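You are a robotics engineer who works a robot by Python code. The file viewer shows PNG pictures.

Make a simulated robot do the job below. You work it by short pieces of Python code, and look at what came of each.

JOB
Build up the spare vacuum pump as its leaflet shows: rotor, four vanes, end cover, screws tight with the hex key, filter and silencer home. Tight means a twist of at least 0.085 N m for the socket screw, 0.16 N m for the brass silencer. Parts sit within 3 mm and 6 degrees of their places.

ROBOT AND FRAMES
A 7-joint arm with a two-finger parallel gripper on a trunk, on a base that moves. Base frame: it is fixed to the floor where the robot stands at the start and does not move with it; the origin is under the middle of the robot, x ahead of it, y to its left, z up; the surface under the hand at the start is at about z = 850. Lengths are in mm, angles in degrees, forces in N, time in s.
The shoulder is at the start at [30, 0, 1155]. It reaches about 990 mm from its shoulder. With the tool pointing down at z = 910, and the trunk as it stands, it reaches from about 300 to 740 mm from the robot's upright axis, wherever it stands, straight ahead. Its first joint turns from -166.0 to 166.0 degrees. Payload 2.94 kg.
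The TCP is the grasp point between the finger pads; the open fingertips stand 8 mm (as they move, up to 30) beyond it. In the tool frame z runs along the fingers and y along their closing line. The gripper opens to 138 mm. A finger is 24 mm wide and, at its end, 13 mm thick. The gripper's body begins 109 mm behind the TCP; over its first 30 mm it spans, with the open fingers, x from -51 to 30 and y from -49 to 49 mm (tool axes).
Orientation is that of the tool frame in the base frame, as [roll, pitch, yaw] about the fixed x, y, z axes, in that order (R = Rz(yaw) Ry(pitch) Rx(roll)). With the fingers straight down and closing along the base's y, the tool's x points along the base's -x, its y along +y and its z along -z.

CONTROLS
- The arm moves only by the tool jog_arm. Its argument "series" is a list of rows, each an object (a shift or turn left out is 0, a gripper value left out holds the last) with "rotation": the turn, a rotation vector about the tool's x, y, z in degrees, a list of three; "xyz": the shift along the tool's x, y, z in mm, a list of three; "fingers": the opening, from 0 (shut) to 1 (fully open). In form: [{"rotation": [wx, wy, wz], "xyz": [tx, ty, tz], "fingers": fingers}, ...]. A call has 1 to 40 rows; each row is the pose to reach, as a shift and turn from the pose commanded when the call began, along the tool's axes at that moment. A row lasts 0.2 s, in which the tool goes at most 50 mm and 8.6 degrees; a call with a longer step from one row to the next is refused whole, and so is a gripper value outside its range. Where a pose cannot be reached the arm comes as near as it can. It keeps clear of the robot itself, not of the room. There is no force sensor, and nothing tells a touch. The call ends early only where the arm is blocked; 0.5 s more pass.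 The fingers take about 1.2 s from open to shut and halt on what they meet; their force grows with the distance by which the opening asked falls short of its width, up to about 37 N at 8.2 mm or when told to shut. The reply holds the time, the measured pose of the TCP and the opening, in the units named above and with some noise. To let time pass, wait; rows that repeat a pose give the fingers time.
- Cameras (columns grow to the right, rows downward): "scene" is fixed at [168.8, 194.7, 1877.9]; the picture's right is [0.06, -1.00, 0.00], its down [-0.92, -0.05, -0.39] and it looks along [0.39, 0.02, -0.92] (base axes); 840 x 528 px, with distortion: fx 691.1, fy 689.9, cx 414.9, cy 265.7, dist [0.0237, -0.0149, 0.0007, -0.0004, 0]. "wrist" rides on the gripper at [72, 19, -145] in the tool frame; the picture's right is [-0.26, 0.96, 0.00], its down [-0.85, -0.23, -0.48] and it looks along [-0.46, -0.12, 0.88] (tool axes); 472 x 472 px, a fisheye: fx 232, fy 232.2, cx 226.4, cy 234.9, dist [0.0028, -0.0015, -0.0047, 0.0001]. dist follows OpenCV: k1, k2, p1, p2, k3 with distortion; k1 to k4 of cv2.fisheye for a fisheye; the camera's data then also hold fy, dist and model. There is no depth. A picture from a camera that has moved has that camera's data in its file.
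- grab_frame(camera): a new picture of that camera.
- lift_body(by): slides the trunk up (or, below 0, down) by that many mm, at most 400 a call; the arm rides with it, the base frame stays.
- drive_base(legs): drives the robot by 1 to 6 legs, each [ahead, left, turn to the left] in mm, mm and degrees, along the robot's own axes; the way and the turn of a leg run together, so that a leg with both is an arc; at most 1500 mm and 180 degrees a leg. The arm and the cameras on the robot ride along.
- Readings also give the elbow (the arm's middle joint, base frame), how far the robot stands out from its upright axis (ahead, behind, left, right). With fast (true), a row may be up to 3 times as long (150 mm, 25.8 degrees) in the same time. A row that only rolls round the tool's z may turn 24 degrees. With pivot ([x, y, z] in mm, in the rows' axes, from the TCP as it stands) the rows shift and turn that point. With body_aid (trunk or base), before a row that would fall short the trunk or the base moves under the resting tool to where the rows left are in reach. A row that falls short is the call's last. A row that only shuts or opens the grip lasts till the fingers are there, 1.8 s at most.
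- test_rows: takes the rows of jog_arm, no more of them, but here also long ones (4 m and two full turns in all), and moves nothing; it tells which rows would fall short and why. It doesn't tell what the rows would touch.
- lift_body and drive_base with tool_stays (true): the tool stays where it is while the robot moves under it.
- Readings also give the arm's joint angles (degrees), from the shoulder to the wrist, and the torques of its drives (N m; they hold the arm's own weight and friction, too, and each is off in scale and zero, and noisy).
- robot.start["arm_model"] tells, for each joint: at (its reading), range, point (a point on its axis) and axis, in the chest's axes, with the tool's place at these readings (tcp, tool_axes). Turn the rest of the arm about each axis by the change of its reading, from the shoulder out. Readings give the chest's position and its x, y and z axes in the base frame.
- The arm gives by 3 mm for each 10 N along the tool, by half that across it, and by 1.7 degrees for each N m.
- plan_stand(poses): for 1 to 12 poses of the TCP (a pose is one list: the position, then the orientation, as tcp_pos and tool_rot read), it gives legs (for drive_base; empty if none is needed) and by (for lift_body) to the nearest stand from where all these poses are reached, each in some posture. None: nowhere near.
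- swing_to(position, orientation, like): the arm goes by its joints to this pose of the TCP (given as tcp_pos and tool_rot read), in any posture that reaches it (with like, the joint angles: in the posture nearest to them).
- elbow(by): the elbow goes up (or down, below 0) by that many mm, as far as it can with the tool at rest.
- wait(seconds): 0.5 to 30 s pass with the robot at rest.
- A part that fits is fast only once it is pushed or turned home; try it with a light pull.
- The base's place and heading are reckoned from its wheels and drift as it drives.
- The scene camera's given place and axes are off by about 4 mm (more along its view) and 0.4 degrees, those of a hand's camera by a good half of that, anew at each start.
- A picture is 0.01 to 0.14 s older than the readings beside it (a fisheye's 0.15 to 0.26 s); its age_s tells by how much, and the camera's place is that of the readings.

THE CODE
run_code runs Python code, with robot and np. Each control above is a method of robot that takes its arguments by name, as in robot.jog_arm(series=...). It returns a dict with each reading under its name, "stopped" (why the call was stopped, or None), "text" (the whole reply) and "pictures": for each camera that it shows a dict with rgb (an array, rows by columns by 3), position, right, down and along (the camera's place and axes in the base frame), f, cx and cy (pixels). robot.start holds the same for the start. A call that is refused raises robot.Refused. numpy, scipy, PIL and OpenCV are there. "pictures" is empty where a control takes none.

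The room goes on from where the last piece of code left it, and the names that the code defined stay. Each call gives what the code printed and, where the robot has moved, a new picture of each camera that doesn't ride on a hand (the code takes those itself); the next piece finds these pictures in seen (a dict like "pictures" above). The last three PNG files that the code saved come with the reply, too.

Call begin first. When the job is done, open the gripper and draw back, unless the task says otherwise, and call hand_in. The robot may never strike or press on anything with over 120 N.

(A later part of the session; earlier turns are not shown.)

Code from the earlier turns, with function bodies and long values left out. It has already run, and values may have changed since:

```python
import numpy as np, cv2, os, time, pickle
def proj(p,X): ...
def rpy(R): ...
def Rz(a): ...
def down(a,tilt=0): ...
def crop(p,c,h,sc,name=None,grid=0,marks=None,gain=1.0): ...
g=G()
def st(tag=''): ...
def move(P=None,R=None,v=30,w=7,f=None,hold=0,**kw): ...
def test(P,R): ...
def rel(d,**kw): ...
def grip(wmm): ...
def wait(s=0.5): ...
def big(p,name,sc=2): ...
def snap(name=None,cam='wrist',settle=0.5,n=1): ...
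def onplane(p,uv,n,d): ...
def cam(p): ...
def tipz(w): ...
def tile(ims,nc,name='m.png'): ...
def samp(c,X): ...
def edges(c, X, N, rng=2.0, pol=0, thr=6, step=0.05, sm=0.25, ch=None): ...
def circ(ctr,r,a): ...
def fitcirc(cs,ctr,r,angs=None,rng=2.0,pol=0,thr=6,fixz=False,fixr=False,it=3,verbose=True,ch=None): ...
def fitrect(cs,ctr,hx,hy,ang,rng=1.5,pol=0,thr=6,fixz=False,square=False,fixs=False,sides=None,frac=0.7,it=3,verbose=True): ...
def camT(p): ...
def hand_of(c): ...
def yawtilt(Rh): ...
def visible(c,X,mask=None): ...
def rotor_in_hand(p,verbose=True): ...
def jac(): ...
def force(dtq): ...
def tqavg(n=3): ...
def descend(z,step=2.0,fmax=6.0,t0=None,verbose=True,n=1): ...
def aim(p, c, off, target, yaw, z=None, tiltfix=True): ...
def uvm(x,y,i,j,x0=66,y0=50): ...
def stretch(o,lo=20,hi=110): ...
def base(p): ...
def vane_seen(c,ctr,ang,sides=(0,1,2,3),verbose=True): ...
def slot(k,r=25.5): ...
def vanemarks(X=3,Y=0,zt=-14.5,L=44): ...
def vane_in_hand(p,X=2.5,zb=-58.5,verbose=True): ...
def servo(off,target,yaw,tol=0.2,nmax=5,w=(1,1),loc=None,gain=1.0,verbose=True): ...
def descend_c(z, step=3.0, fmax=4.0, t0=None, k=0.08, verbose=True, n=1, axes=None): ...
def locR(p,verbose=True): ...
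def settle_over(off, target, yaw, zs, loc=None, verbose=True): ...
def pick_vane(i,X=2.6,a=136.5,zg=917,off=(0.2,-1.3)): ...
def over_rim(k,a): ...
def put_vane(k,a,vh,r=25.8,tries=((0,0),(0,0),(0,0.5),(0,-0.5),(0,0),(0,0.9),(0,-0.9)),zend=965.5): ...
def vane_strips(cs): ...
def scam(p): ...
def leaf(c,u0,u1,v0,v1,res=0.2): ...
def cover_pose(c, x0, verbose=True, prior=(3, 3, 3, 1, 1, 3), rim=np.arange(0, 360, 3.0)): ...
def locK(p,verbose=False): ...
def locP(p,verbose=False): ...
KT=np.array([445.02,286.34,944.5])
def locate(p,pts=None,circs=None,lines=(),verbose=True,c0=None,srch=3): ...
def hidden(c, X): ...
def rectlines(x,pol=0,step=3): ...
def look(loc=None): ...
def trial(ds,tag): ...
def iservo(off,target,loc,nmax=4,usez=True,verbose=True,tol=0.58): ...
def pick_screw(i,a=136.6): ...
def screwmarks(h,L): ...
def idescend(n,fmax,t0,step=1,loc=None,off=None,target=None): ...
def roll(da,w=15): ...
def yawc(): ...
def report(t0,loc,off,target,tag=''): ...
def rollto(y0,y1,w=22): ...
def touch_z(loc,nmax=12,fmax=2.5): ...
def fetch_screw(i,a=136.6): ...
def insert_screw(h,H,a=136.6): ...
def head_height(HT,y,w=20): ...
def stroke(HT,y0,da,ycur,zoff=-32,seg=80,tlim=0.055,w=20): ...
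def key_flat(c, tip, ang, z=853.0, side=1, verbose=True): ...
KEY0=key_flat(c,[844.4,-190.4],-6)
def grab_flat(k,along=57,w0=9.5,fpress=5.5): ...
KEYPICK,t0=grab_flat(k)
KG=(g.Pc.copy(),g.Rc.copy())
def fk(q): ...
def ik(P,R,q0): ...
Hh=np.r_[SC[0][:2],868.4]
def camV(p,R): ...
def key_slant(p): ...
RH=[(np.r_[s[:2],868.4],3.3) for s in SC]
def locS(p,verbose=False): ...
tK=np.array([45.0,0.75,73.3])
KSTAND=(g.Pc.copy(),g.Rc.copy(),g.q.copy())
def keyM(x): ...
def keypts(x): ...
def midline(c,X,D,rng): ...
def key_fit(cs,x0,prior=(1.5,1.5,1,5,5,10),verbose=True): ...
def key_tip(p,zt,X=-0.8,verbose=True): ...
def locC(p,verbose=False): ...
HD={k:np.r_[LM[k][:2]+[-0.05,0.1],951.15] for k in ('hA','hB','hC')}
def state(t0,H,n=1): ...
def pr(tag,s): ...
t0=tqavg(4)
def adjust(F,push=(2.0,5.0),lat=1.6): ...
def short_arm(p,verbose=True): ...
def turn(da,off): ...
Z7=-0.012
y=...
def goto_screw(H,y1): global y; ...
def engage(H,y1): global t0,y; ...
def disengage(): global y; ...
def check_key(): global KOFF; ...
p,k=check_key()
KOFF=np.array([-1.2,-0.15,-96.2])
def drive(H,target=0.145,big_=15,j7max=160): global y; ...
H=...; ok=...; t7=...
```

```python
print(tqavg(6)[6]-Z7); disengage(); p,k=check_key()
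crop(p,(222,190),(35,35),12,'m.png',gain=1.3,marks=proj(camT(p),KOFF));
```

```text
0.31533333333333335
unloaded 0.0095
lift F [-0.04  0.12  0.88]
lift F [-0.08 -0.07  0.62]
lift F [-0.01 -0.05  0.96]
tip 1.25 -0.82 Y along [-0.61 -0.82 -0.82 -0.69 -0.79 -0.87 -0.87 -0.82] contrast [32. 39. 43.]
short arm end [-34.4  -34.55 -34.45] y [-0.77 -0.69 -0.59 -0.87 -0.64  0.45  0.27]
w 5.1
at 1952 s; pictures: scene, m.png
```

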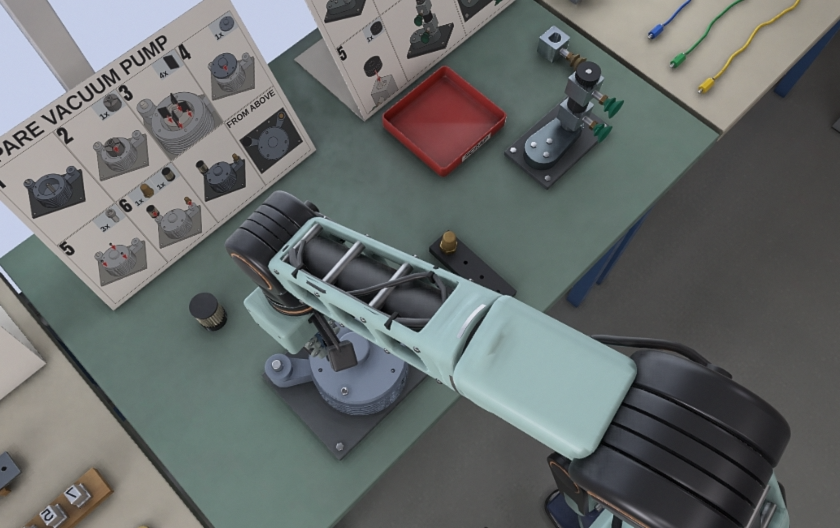

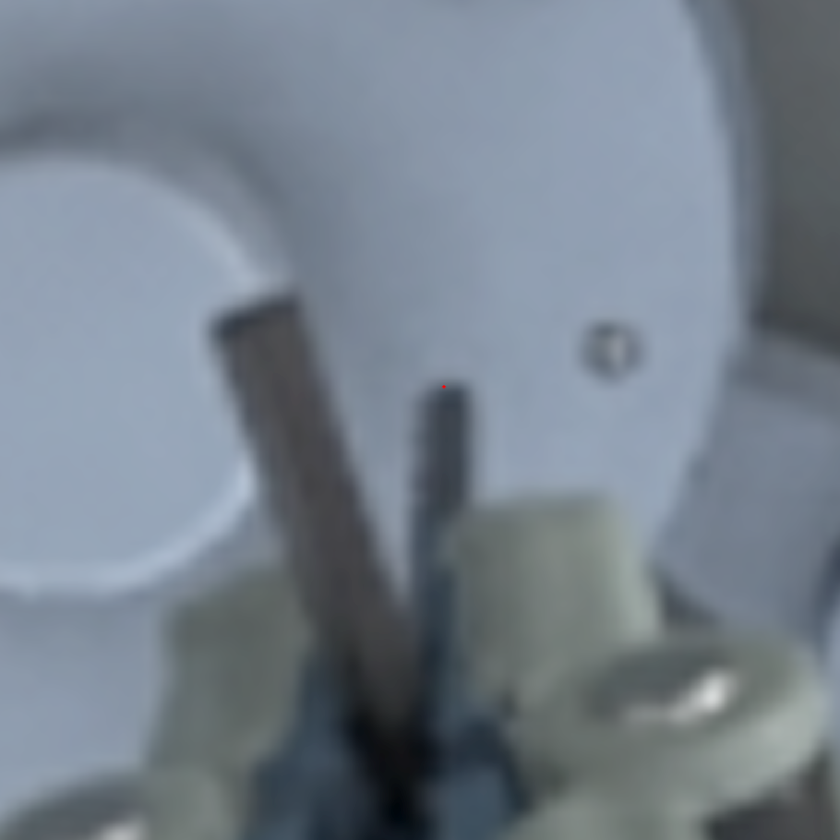

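```python
KOFF=np.array([0.5,-0.35,-96.2])
def engage(H,y1):
    global y,t0
    goto_screw(H,y1); p,c,e=iservo(KOFF,H+[0,0,2],locC,nmax=5,verbose=False); t0=tqavg(4); print('hover',e,'T7',t0[6])
    for i in range(8):
        rel([0,0,-1],v=2); s=state(t0,H); pr('down',s)
        if s[1][2]>2.0: break
        adjust(s[1],push=(-9,9))
    for i in range(16):
        if s[2][2]<-3.4 and s[1][2]>2: return True
        turn(-4,KOFF); y-=4; s=state(t0,H,n=3); pr('seek',s)
        if s[0][6]-Z7>0.05:
            turn(3,KOFF); y+=3
            for j in range(3):
                rel([0,0,-1],v=2); s=state(t0,H,n=2); pr('seat',s)
                if s[1][2]>6: break
            return s[2][2]<-2.8
        adjust(s[1],push=(3.2,6.5))
    return False
H=HD['hA']-[0,0,0.7]; ok=engage(H,124.); print(ok)
if ok: t7=drive(H,big_=4,target=0.15,j7max=g.q[6]+45)
st()
```

```text
hover [-0.17 -0.08 -0.13] T7 -0.0075
down yaw 124.2 j7 -76 T7 -0.010 e [-0.14 -0.11  0.69] F [ 0.05 -0.02  0.25] tilt [-0.12  0.16]
down yaw 124.2 j7 -76 T7 -0.030 e [-0.14 -0.09 -0.42] F [ 0.06  0.12 -0.24] tilt [-0.1   0.17]
down yaw 124.2 j7 -76 T7 0.000 e [-0.15 -0.14 -1.23] F [ 0.03  0.07 -0.34] tilt [-0.05  0.17]
down yaw 124.2 j7 -76 T7 -0.010 e [-0.   -0.13 -2.82] F [ 0.03  0.09 -0.29] tilt [-0.06  0.22]
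down yaw 124.2 j7 -76 T7 -0.030 e [-0.01 -0.1  -3.92] F [ 0.01  0.11 -0.23] tilt [-0.05  0.2 ]
down yaw 124.2 j7 -76 T7 0.010 e [ 0.04 -0.04 -4.11] F [0.03 0.16 2.5 ] tilt [-0.1   0.16]
True
T 0.025 yaw 119.8 j7 -72 T7 0.013 e [-0.14 -0.05 -3.7 ] F [-0.03  0.17  3.2 ] tilt [-0.05  0.06]
T 0.059 yaw 116.1 j7 -68 T7 0.047 e [-0.1  -0.09 -3.84] F [0.3  0.02 3.35] tilt [-0.17 -0.01]
T 0.118 yaw 108.3 j7 -60 T7 0.106 e [-0.77 -0.2  -3.86] F [-0.56  0.24  3.4 ] tilt [-0.13  0.14]
T 0.176 yaw 104.3 j7 -57 T7 0.164 e [-0.81  0.   -3.93] F [-1.1  -0.93  3.88] tilt [0.13 0.09]
 t 1981.3 P [ 460.8  233.6 1042.7] rpy [179.8, -0.1, -75.6] w 5.1 e [ 2.55 -0.66  0.7 ] [-0.15  0.17  0.4 ] q [-29.   14.6 -24.8 113.5   7.7  53.6 -56.9] tq [ -0.25 -11.5   -1.63  -5.65   0.02  -0.08   0.1 ] cz 1155.4
at 1981 s; pictures: scene
```

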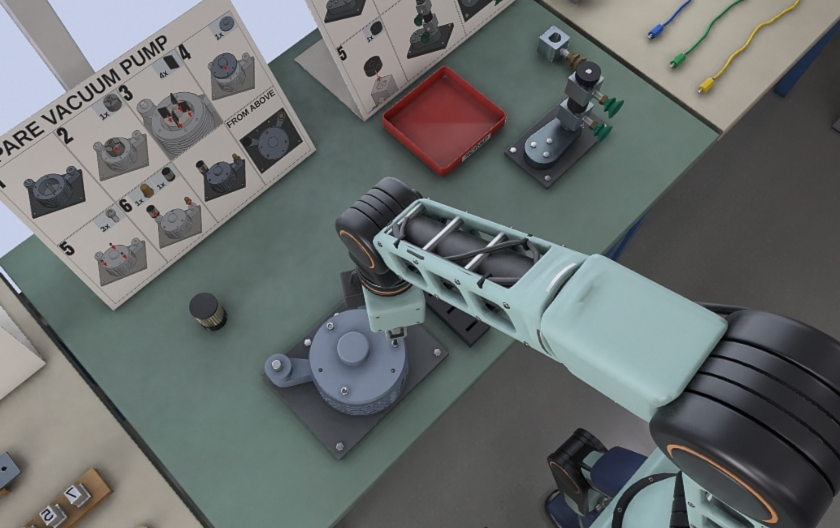

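```python
disengage(); p,k=check_key(); KOFF=np.array([k[0]-0.7,k[1]+0.4,-96.2])
move([g.Pc[0],g.Pc[1],1075]); T=Hh-Rz(20.5)@KOFF; move([T[0]-2,T[1]-1,1060],down(20.5),w=7); y=20.5; move([g.Pc[0],g.Pc[1],975],v=12)
p,c,e=iservo(KOFF,Hh+[0,0,3],locS); t0=tqavg(3)
hit=idescend(3,2,t0,step=2,loc=locS,off=KOFF,target=Hh)
if not hit: hit=idescend(4,2,t0,step=3,loc=locS,off=KOFF,target=Hh)
if not hit: hit=idescend(6,1.2,t0,loc=locS,off=KOFF,target=Hh)
```

```text
unloaded 0.0045000000000000005
lift F [ 0.53  0.26 -3.5 ]
lift F [ 0.04 -0.08  0.64]
lift F [-0.02  0.    0.84]
tip 1.05 -0.95 Y along [-0.82 -0.95 -0.98 -0.9  -0.95 -0.98 -0.95 -0.93] contrast [39. 46. 47.]
short arm end [-34.2  -34.25 -34.25] y [-0.67 -0.62 -0.54 -0.47 -0.45 -0.42 -0.47]
w 5.1
  servo e [1.66 1.22 5.19] yaw 20.79 tilt [0.3  0.04]
  servo e [0.41 0.36 0.4 ] yaw 20.76 tilt [0.31 0.07]
  z 968.0 F [ 0.03  0.15 -0.16] [0.41 0.35 1.36]
  z 966.0 F [-0.05  0.04  0.01] [-0.48  0.41 -1.43]
  z 964.0 F [-0.03 -0.14  0.15] [-0.39  0.34 -2.77]
  z 961.0 F [-1.08 -0.2   7.98] [-0.33  0.35 -2.71]
at 2011 s; pictures: scene
```

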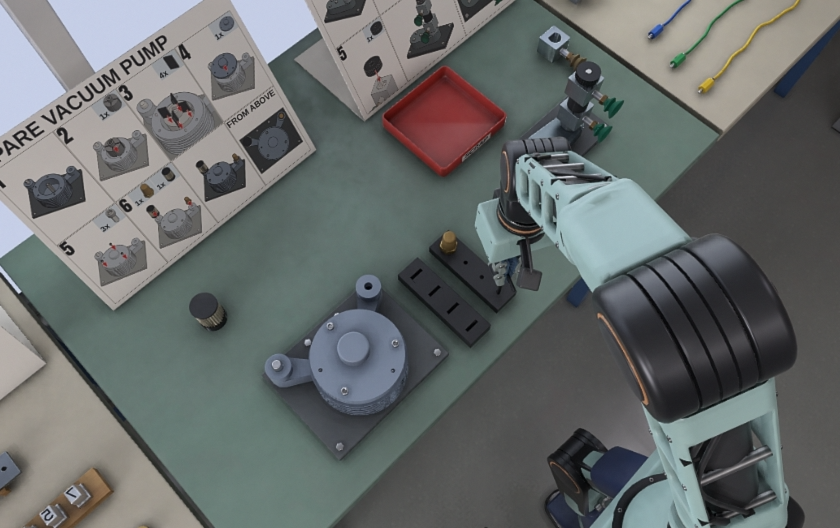

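```python
import inspect
import types
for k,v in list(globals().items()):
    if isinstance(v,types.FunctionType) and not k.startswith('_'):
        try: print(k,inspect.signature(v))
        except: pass
print(Hh,KOFF,RH)
pa=snap('ka',settle=0,n=2)
rel([0,0,6],v=8)
pb=snap('kb',settle=0.5,n=3)
print(force(tqavg(2)-t0))
from PIL import Image
Image.fromarray(pb['rgb']).resize((944,944),Image.BICUBIC).save('full.png')
def cr(p,cx,cy,h,s):
    return np.array(Image.fromarray(p['rgb'][cy-h:cy+h,cx-h:cx+h]).resize((2*h*s,2*h*s),Image.BICUBIC))
Image.fromarray(np.hstack([cr(pa,222,195,40,10),cr(pb,222,195,40,10)])).save('c.png')
```

```text
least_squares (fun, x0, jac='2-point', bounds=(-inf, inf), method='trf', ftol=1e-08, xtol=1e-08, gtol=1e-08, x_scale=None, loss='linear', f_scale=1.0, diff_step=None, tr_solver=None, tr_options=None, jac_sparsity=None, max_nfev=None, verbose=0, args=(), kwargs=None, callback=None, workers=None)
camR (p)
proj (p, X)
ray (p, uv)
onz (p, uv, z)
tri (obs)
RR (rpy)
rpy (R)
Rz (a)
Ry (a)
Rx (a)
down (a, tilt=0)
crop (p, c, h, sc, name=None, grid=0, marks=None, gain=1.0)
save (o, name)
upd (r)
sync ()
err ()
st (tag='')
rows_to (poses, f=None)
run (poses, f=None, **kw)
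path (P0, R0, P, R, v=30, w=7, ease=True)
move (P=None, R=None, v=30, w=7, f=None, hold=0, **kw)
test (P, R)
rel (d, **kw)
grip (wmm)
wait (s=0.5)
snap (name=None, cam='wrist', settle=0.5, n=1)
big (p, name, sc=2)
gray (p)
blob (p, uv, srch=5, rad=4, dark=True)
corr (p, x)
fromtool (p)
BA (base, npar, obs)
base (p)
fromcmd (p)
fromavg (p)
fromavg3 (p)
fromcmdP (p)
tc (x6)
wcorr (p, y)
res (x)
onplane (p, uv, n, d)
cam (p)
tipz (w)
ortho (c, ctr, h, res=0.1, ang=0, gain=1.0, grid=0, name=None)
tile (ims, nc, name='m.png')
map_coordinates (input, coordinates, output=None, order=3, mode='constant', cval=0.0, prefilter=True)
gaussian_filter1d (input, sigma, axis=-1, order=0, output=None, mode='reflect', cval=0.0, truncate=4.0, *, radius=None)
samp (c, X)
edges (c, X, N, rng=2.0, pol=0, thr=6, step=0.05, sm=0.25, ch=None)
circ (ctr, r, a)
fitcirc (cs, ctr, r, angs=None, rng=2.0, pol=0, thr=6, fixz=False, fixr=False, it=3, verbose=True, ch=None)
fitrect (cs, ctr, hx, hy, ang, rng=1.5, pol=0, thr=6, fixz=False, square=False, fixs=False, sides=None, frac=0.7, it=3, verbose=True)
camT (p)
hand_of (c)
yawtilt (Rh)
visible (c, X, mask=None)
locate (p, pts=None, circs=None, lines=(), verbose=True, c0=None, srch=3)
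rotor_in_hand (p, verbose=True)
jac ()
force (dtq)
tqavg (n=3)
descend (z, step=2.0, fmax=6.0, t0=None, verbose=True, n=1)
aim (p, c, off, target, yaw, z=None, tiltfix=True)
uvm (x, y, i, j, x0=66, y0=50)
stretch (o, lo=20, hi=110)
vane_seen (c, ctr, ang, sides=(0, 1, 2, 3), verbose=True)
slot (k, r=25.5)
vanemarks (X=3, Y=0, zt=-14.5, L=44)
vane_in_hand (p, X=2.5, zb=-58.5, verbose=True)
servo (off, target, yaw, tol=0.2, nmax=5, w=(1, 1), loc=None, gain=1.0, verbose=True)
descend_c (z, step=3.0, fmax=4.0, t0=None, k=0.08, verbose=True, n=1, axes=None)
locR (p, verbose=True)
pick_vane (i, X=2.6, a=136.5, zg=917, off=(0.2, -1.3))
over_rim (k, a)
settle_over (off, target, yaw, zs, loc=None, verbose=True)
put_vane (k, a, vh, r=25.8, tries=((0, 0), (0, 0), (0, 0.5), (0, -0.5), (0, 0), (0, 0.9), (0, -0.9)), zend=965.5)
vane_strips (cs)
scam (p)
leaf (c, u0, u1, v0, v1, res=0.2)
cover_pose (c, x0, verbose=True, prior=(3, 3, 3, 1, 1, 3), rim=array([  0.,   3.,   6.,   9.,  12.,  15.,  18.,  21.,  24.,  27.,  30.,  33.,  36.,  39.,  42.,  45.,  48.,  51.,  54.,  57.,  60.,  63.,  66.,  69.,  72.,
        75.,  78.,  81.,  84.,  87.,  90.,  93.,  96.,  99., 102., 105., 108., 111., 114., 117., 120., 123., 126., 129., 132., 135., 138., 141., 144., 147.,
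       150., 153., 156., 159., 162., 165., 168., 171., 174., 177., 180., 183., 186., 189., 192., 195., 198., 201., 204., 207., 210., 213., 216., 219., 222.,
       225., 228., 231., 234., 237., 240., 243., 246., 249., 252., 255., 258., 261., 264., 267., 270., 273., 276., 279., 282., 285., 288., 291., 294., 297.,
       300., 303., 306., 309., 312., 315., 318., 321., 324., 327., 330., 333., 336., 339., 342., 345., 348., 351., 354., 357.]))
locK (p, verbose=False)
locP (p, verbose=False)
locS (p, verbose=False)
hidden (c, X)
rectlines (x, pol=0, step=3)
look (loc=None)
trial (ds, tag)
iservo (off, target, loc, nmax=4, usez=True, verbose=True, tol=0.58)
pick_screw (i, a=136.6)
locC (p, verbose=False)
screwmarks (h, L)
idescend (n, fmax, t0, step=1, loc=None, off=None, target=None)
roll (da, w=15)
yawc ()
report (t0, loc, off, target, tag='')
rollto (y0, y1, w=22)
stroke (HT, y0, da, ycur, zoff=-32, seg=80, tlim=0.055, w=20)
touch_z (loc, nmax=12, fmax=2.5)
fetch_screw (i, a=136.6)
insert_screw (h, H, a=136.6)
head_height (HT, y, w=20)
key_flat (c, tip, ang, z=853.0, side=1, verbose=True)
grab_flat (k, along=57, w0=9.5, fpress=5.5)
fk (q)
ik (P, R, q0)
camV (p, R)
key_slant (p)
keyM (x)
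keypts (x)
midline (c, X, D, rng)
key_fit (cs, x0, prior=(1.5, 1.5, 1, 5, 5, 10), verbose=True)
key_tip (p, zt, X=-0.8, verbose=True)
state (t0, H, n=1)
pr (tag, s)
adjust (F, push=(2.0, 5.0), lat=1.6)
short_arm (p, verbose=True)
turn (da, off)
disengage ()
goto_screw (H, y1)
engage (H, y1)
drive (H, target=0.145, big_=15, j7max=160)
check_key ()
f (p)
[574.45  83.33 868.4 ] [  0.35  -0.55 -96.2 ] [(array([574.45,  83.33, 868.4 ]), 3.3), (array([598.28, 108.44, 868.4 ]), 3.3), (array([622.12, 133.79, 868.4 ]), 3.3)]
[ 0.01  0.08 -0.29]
at 2015 s; pictures: scene, full.png, c.png
```

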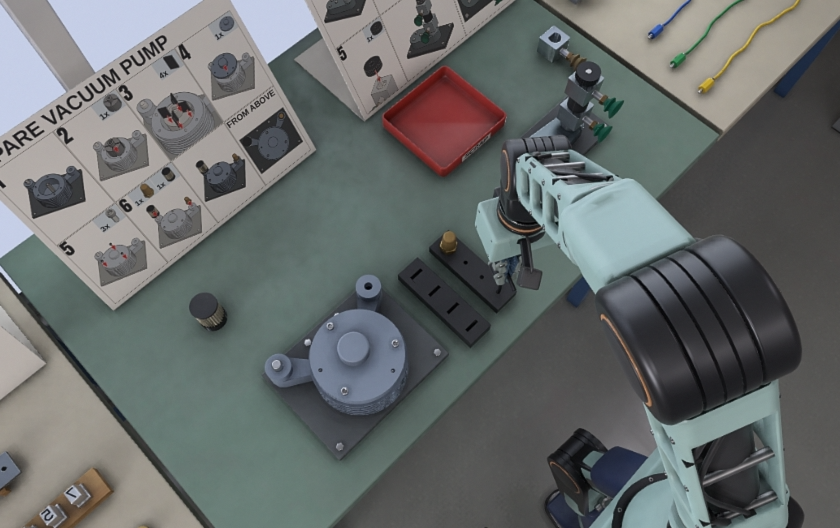

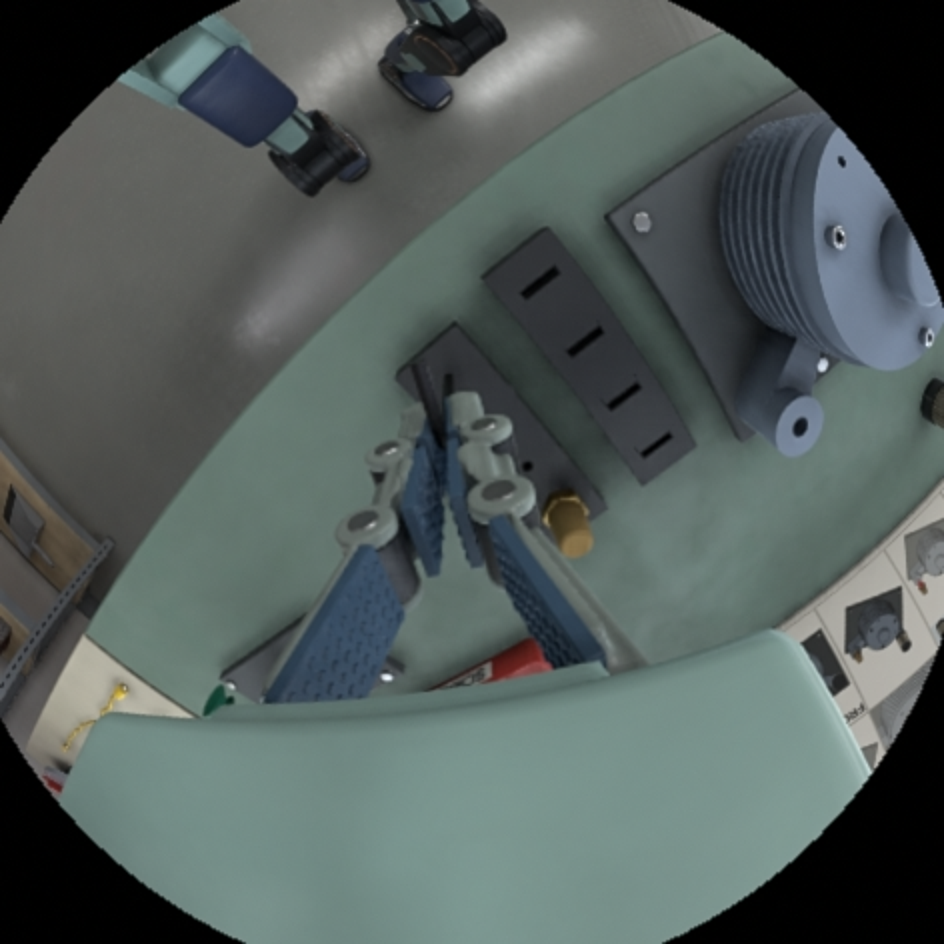

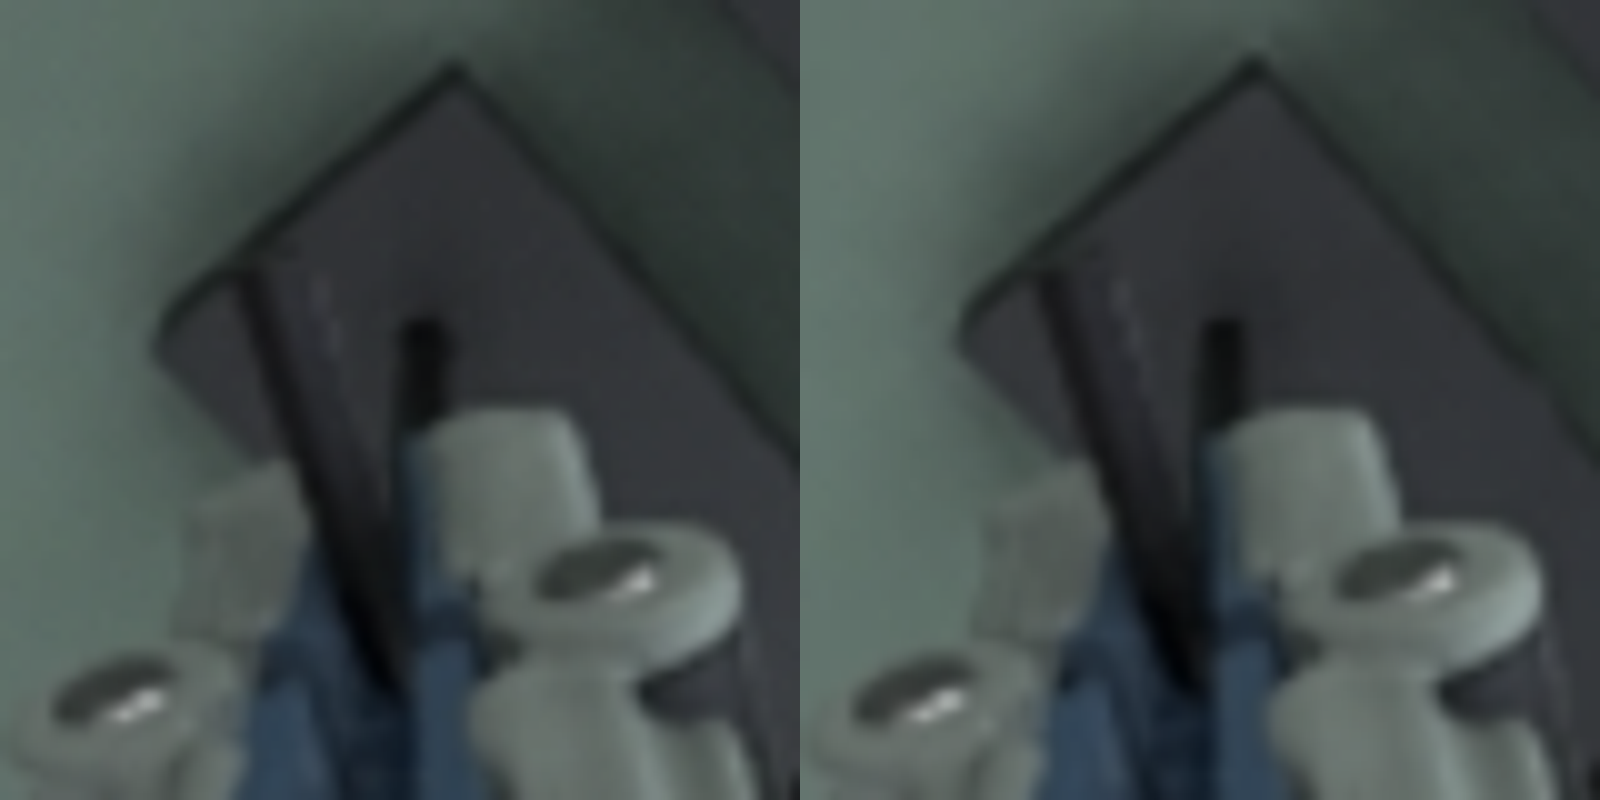

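```python
c=locS(pb); P,Rh=hand_of(c); print(P,yawtilt(Rh),P+Rh@KOFF-Hh)
ca=locS(pa); Pa,Rha=hand_of(ca); print(Pa,yawtilt(Rha),Pa+Rha@KOFF-Hh)
Yh=Rh[:,1]
rel(np.round(Yh*9),v=8)
pc=snap('kc',settle=0.5,n=4)
c=locS(pc,True); P,Rh=hand_of(c); print(P,yawtilt(Rh),P+Rh@KOFF-Hh)
for zt in (-96.2,-95,-94): key_tip(pc,zt)
im=cr(pc,222,195,30,14)
from PIL import ImageDraw
I=Image.fromarray(im); d=ImageDraw.Draw(I)
def mk(uv,col):
    x=(uv[0]-(222-30)+0.5)*14; y=(uv[1]-(195-30)+0.5)*14; d.ellipse([x-2,y-2,x+2,y+2],fill=col)
for a in range(0,360,20):
    mk(np.ravel(proj(c,Hh+3.3*np.array([np.cos(np.radians(a)),np.sin(np.radians(a)),0]))),'red')
    mk(np.ravel(proj(c,P+Rh@(KOFF+2.7*np.array([np.cos(np.radians(a)),np.sin(np.radians(a)),0])))),'yellow')
Image.fromarray(np.hstack([np.clip(im*2.2,0,255).astype(np.uint8),np.clip(np.array(I)*2.2,0,255).astype(np.uint8)])).save('c.png')
```

```text
[573.94  84.23 964.92] (np.float64(20.74864234127507), array([0.24, 0.07])) [-0.38  0.39  0.32]
[574.01  84.14 961.84] (np.float64(20.703488101135143), array([0.28, 0.02])) [-0.39  0.38 -2.76]
locate: holes 1 edge 147 res 0.38 dy [ 1.71  1.53  0.03 -0.08 -0.02  0.11] P-Pc [ 4.2   2.18 -2.1 ] yaw,tilt 20.75266715063068 [ 0.28 -0.01]
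[571.13  91.91 964.9 ] (np.float64(20.75266715063068), array([ 0.28, -0.01])) [-3.26  8.2   0.3 ]
tip 1.3 0.38 Y along [0.33 0.36 0.38 0.38 0.43 0.33 0.54 0.69] contrast [16. 16. 14.]
tip 0.95 0.37 Y along [0.3  0.36 0.36 0.38 0.41 0.33 0.62 0.62] contrast [15. 16. 15.]
tip 0.65 0.38 Y along [0.34 0.4  0.37 0.42 0.42 0.37 0.71 0.24] contrast [15. 16. 15.]
at 2018 s; pictures: scene, c.png
```

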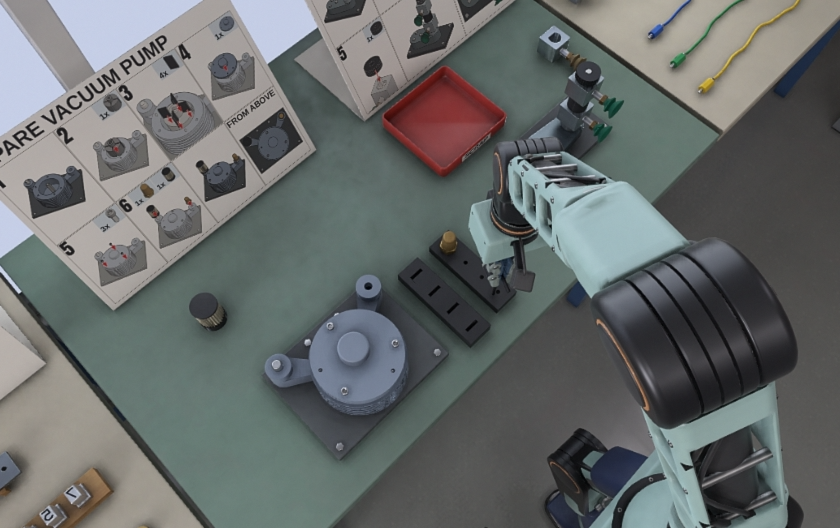

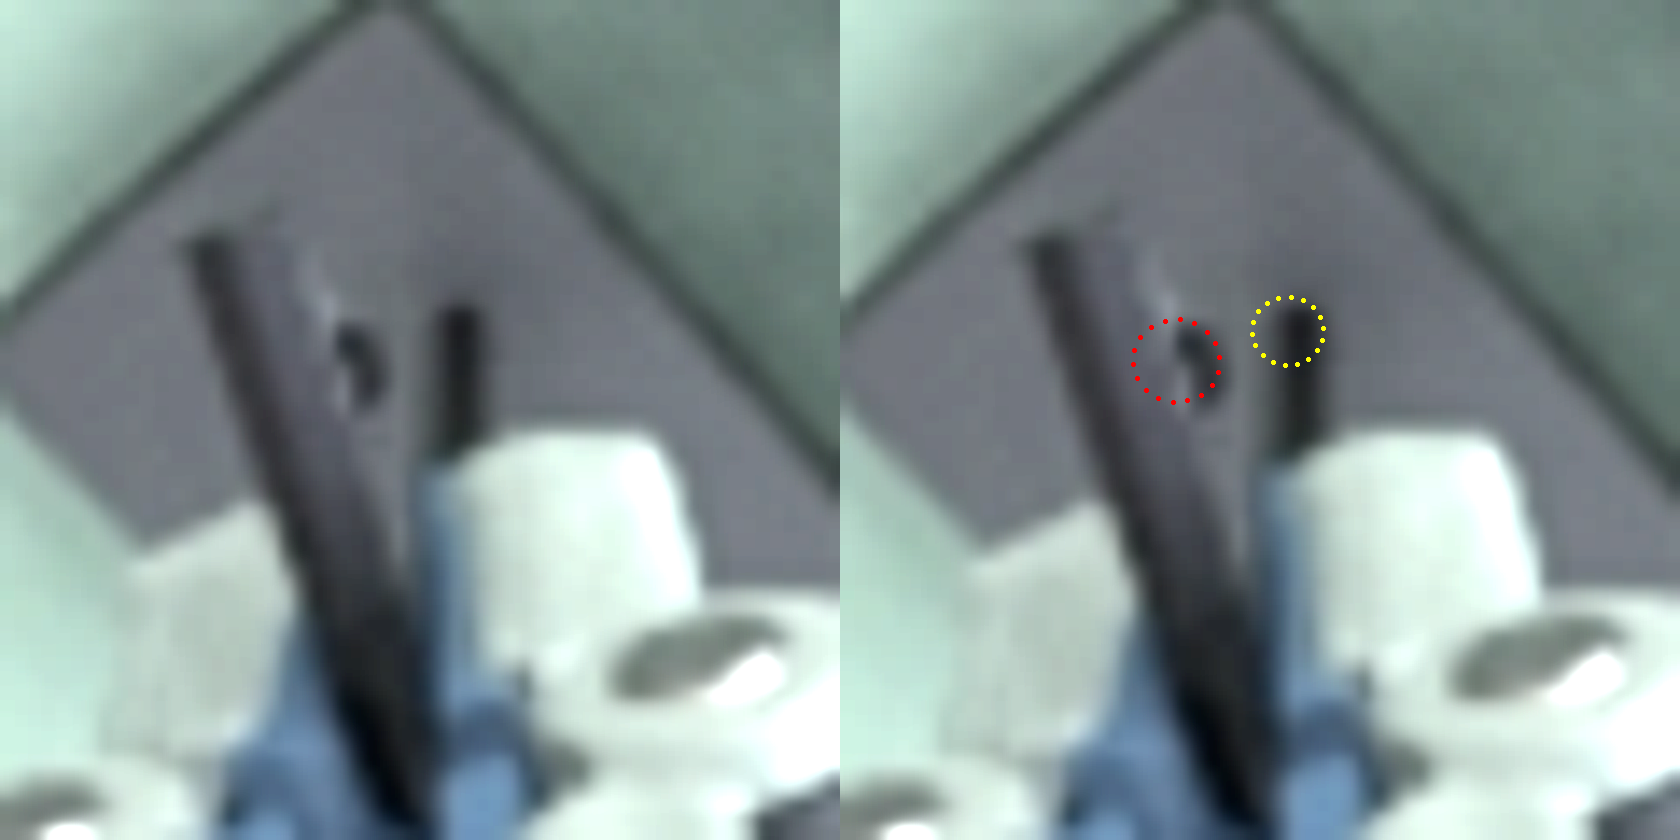

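```python
zt=touch_z(locS,nmax=8,fmax=1.8)
print(zt, 868.4-zt, g.Pc)
rel([0,0,3],v=5)
p=snap('kd',settle=0.5,n=3); c=locS(p); P,Rh=hand_of(c); print(P)
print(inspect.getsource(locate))
```

```text
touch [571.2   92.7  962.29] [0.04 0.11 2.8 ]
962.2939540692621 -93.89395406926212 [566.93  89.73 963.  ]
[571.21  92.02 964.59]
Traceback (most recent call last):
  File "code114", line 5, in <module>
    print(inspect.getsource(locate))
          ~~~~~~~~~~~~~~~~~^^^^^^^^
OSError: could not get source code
at 2025 s; pictures: scene
```

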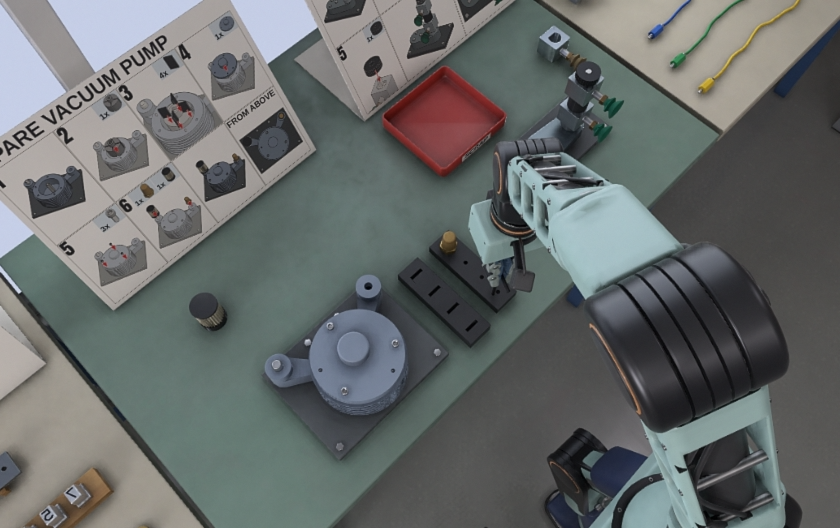

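```python
KOFF=np.array([0.5,-0.3,-94.0])
rel([0,0,1],v=5)
p,c,e=iservo(KOFF,Hh+[0,0,2.5],locS,nmax=4)
base0=g.Pc.copy(); ok=False
for dxy in [(0,0),(1,0),(0,1),(0,-1),(1,1),(-1,0),(1,-1)]:
    move(base0+[dxy[0],dxy[1],0],g.Rc,v=4); wait(0.5); t0=tqavg(2)
    print('try',dxy)
    hit=idescend(7,2.5,t0,loc=locS,off=KOFF,target=Hh)
    if not hit: ok=True; break
    move(base0+[dxy[0],dxy[1],0],g.Rc,v=4)
print(ok,g.Pc)
```

```text
servo e [-3.04  8.59  0.42] yaw 20.78 tilt [ 0.25 -0.02]
  servo e [0.12 0.23 0.54] yaw 20.75 tilt [0.3  0.06]
try (0, 0)
  z 966.0 F [ 0.03 -0.04  0.48] [ 0.3  -0.28  2.47]
  z 965.0 F [0.08 0.02 0.46] [-2.19 -1.82  2.42]
  z 964.0 F [-0.    0.11  0.54] [-1.13 -0.7  -0.14]
  z 963.0 F [-0.27  0.01  2.68] [-2.06 -1.66  0.52]
try (1, 0)
  z 966.0 F [-0.01  0.02 -0.05] [ 1.01 -0.73  1.63]
  z 965.0 F [ 0.03 -0.06 -0.5 ] [-0.47 -2.15  1.86]
  z 964.0 F [ 0.02  0.02 -0.2 ] [ 0.91 -0.77 -0.28]
  z 963.0 F [0.02 0.12 2.59] [ 0.93 -0.6  -0.51]
try (0, 1)
  z 966.0 F [-0.02  0.1  -0.88] [-0.09  0.28  1.35]
  z 965.0 F [-0.   -0.03 -0.01] [0.01 0.76 0.66]
  z 964.0 F [ 0.14  0.02 -0.71] [-0.05  0.7  -0.58]
  z 963.0 F [-0.11  0.17  2.2 ] [-0.03  0.82 -0.42]
  z 962.0 F [ 0.24 -0.06  2.5 ] [-0.07  0.86 -0.53]
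  z 961.0 F [-0.07 -0.01  5.28] [-0.1   0.84 -0.41]
try (0, -1)
  z 966.0 F [0.09 0.32 0.04] [-0.05 -1.54  1.57]
  z 965.0 F [ 0.02  0.14 -0.32] [-0.06 -1.55  0.52]
  z 964.0 F [ 0.06  0.05 -0.15] [-0.13 -1.49 -0.27]
  z 963.0 F [0.14 0.38 2.22] [ 0.   -1.4  -0.69]
  z 962.0 F [0.2  0.36 2.63] [ 0.03 -1.43 -0.56]
try (1, 1)
  z 966.0 F [ 0.09 -0.22  0.38] [ 0.02 -0.38  3.  ]
  z 965.0 F [ 0.12  0.04 -0.47] [-1.31 -1.03  2.47]
  z 964.0 F [ 0.07  0.16 -0.42] [0.72 0.43 0.25]
  z 963.0 F [0.16 0.   0.26] [0.76 0.48 0.19]
  z 962.0 F [0.16 0.13 0.17] [ 1.2  -0.08 -1.47]
  z 961.0 F [ 0.52 -0.33 -0.21] [-0.1  -0.13 -1.95]
  z 960.0 F [ 0.56 -0.16 -0.63] [ 1.21  1.09 -4.09]
True [570.93  81.73 960.  ]
at 2066 s; pictures: scene
```

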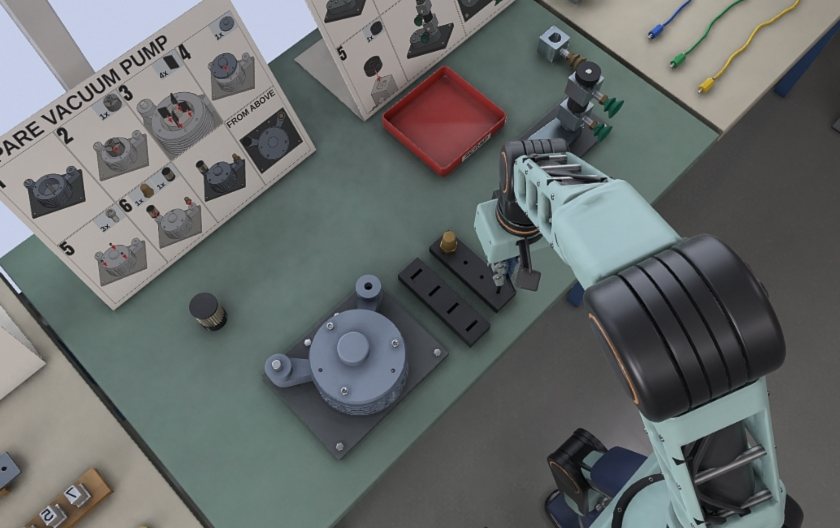

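```python
hit=idescend(16,2.0,t0)
print(hit,g.Pc)
p=snap('ke',settle=0.3,n=2); c=locS(p); P,Rh=hand_of(c); print(P+Rh@KOFF-Hh)
print(KSTAND, KG, KEYPICK, KEY0, tK)
print(yawtilt(g.Rc) if False else '', rpy(KSTAND[1]), rpy(down(110.5,-50)))
Image.fromarray(cr(p,222,215,70,6)).save('c.png')
```

```text
z 959.0 F [ 0.34 -0.21 -0.19] 
  z 958.0 F [ 0.19 -0.1  -0.09] 
  z 957.0 F [ 0.21 -0.04 -0.03] 
  z 956.0 F [ 0.41  0.41 -2.01] 
  z 955.0 F [ 1.4  -0.69 -0.54] 
  z 954.0 F [ 3.05 -0.28  0.36] 
  z 953.0 F [ 1.76 -0.02  0.17] 
  z 952.0 F [ 1.01  0.2  -0.8 ] 
  z 951.0 F [ 0.28 -0.03  0.34] 
  z 950.0 F [0.16 0.33 0.05] 
  z 949.0 F [ 0.23  0.13 -0.29] 
  z 948.0 F [ 1.43  1.83 -0.04] 
  z 947.0 F [2.87 1.44 1.24] 
  z 946.0 F [ 1.96  0.51 -0.15] 
  z 945.0 F [1.07 0.37 1.35] 
  z 944.0 F [0.73 0.33 2.99] 
True [570.93  81.73 944.  ]
Traceback (most recent call last):
  File "code116", line 3, in <module>
    p=snap('ke',settle=0.3,n=2); c=locS(p); P,Rh=hand_of(c); print(P+Rh@KOFF-Hh)
  File "code11", line 3, in snap
    if settle: wait(settle)
               ~~~~^^^^^^^^
Refused: 0.3 is not a number from 0.5 to 30
at 2082 s; pictures: scene
```

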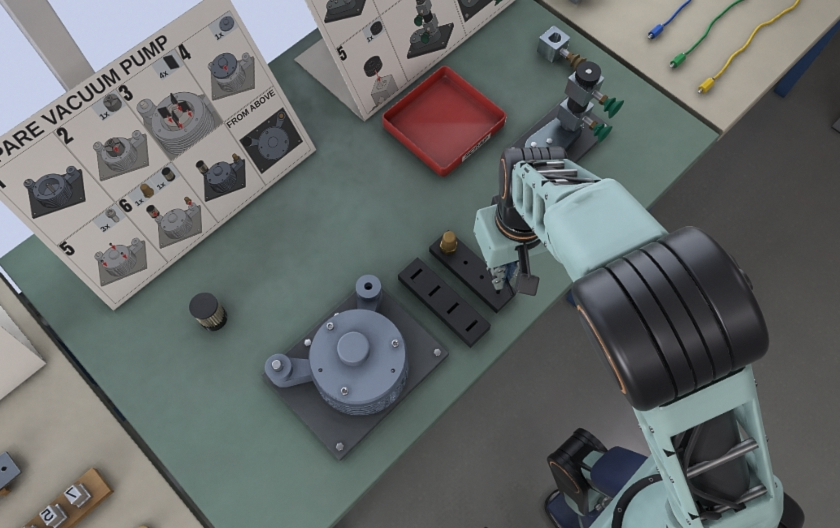

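```python
p=snap('ke',settle=0.5,n=2); c=locS(p); P,Rh=hand_of(c); print(P+Rh@KOFF-Hh)
print(KSTAND, KG, KEYPICK, KEY0, tK, sep='\n')
print(rpy(KSTAND[1]), rpy(down(110.5,-50)), g.q)
Image.fromarray(cr(p,222,215,70,6)).save('c.png')
```

```text
[  0.92   0.73 -18.26]
(array([582.46,  55.64, 931.15]), array([[ 0.23, -0.94, -0.25],
       [-0.6 , -0.34,  0.72],
       [-0.76, -0.02, -0.65]]), array([  57.3,   40. ,    6.7,  115.1,   47.8,   60.4, -152.4]))
(array([738.08, -17.56, 878.23]), array([[ 0.25,  0.94,  0.21],
       [ 0.72, -0.33,  0.61],
       [ 0.64, -0.  , -0.77]]))
(array([ 899.06, -196.47,  877.  ]), array([[-1. ,  0.1,  0. ],
       [ 0.1,  1. ,  0. ],
       [ 0. , -0. , -1. ]]))
[ 844.12 -190.23   -6.18]
[45.    0.75 73.3 ]
[-178.64   49.72  -68.96] [180.   50.  -69.5] [-13.4  26.5 -38.6 121.5  25.9  40.2 -15.9]
at 2083 s; pictures: scene, c.png
```

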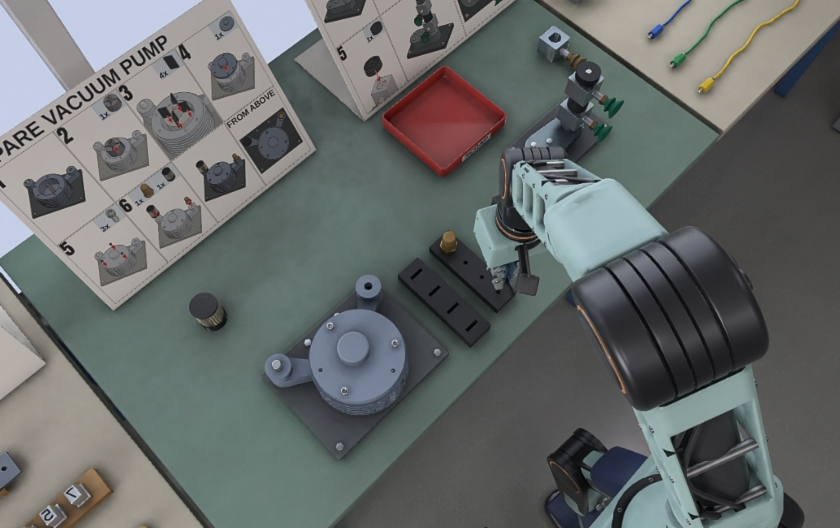

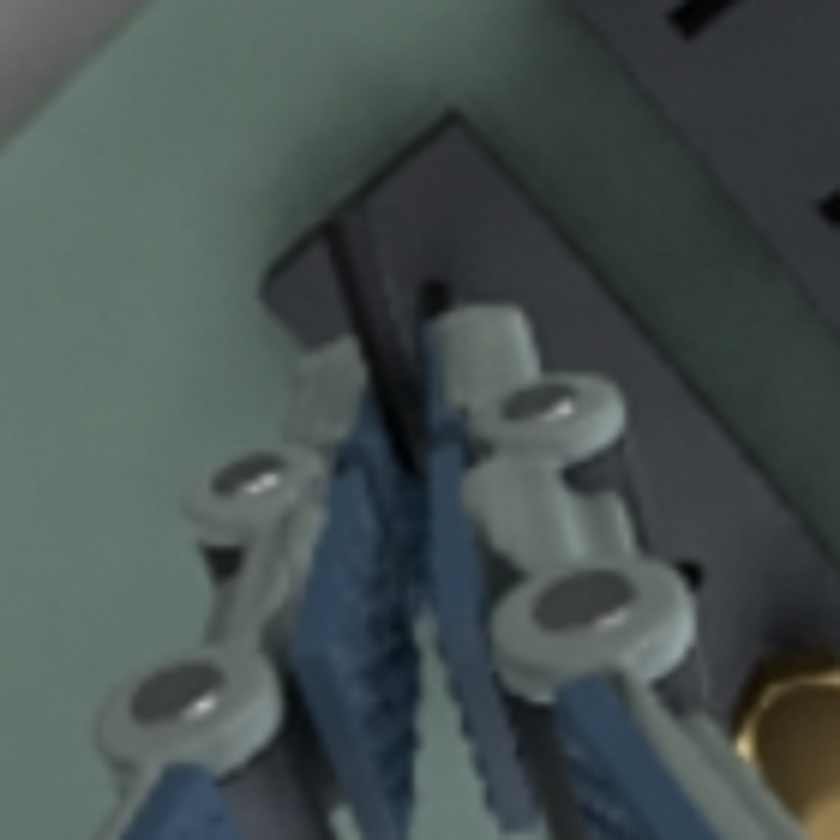

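```python
rel([0,0,1],v=3)
grip(9); wait(0.5); grip(22); wait(0.5)
p1=snap('kf',settle=0.5)
rel([0,0,55],v=12)
p2=snap('kg',settle=0.5,n=2); c2=locS(p2,True)
Image.fromarray(np.hstack([cr(p1,222,205,70,6),cr(p2,222,205,70,6)])).save('c.png')
ks=key_fit([c2],[574.45,83.33,850.4,0,6,200.5])
print(g.Pc,g.q)
```

```text
locate: holes 1 edge 123 res 0.71 dy [ 0.84  2.67 -0.64 -0.13  0.01  0.22] P-Pc [ 3.95  1.94 -2.06] yaw,tilt 20.813907143032907 [ 0.16 -0.01]
key [574.36  84.87 850.46   0.31   6.15 203.63] [26] res 0.76
[ 570.93   81.73 1000.  ] [-17.6  20.  -42.9 119.3  18.6  47.5  -9.9]
at 2089 s; pictures: scene, c.png
```

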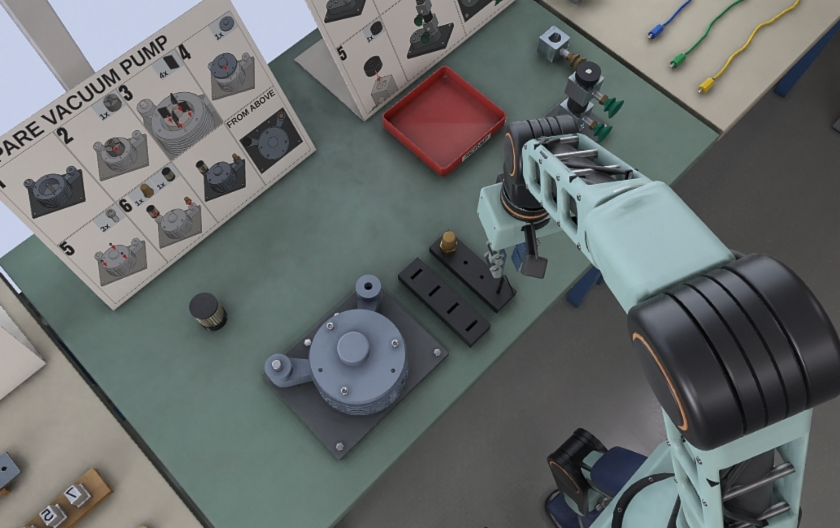

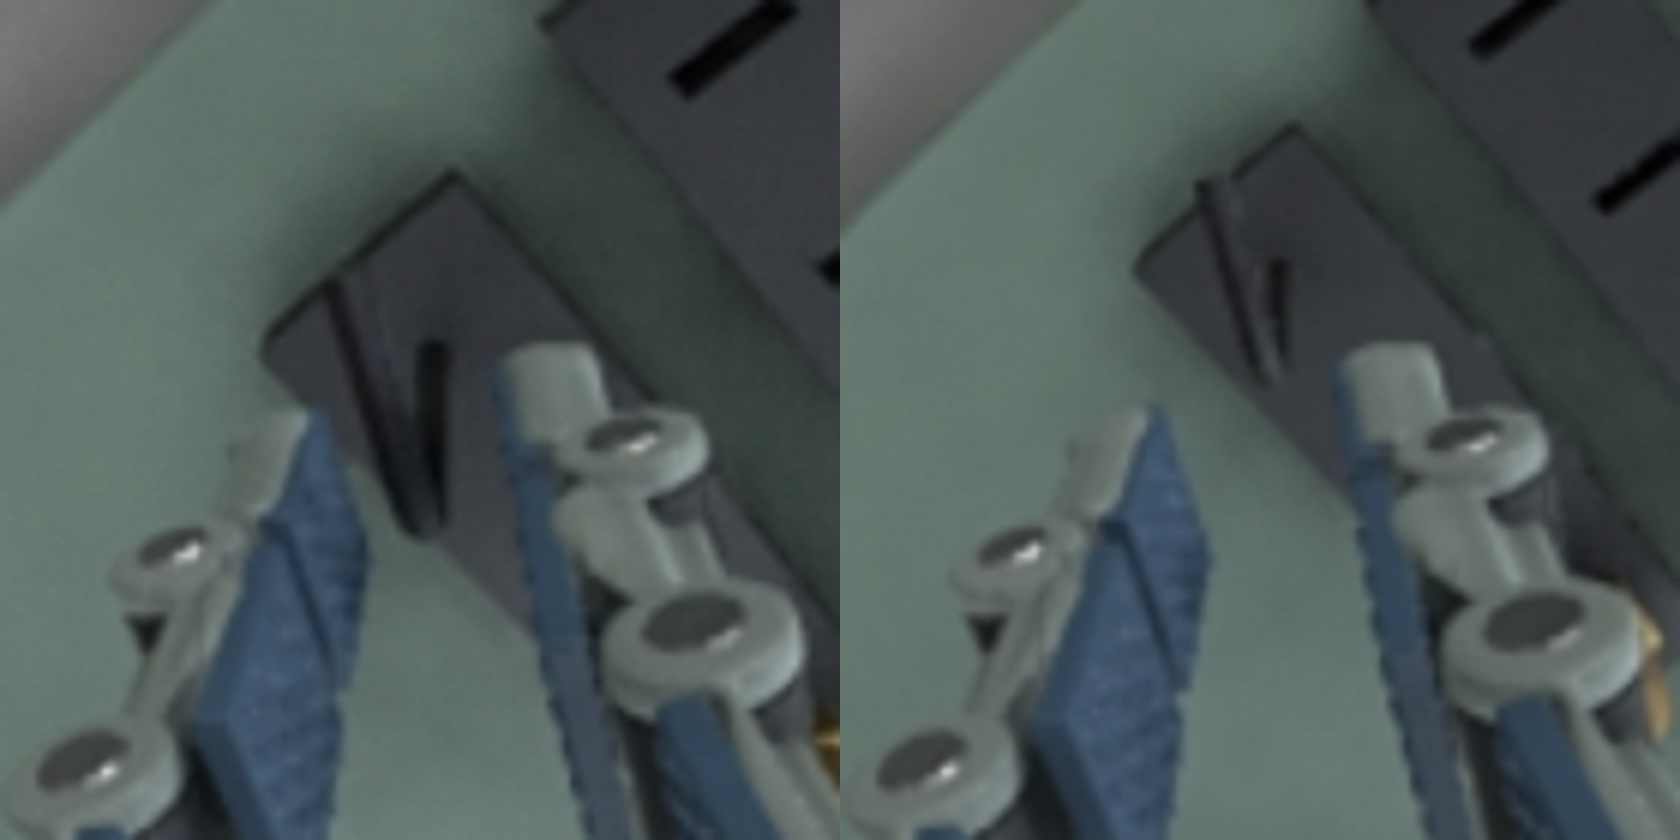

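```python
RS=down(110.5,-50); zt_=RS[:,2]
pre=np.round(KSTAND[0]-70*zt_)
rel([0,0,30],v=20)
move([605,0,1030],down(20.5),v=30)
print(test([605,0,1030],down(110.5,-25)))
move([605,0,1030],down(110.5,-25),v=30,w=8); st()
print(test(pre,RS))
grip(30)
move(pre,RS,v=20,w=6); st()
p=snap('kh',settle=0.5,n=3); big(p,'full.png')
```

```text
every row is in reach
 t 2094.9 P [ 609.1   -0.3 1028.6] rpy [179.7, 25.0, -69.6] w 21.8 e [ 4.1 -0.3 -1.4] [-0.09  0.25  0.03] q [  25.    20.6  -26.5  113.3   35.4   64.6 -134.7] tq [ -0.6  -14.17  -1.32  -6.15   0.45   0.44   0.01] cz 1154.9 
every row is in reach
 t 2097.3 P [604.6   3.2 974.1] rpy [-180.0, 50.0, -69.4] w 29.8 e [ 3.6 -1.8 -1.9] [ 0.  -0.   0.1] q [  41.4   38.9  -20.4  109.2   52.5   79.5 -157.2] tq [ -0.17 -17.19  -1.61  -4.12   0.58   1.36  -0.03] cz 1154.5
at 2099 s; pictures: scene, full.png
```

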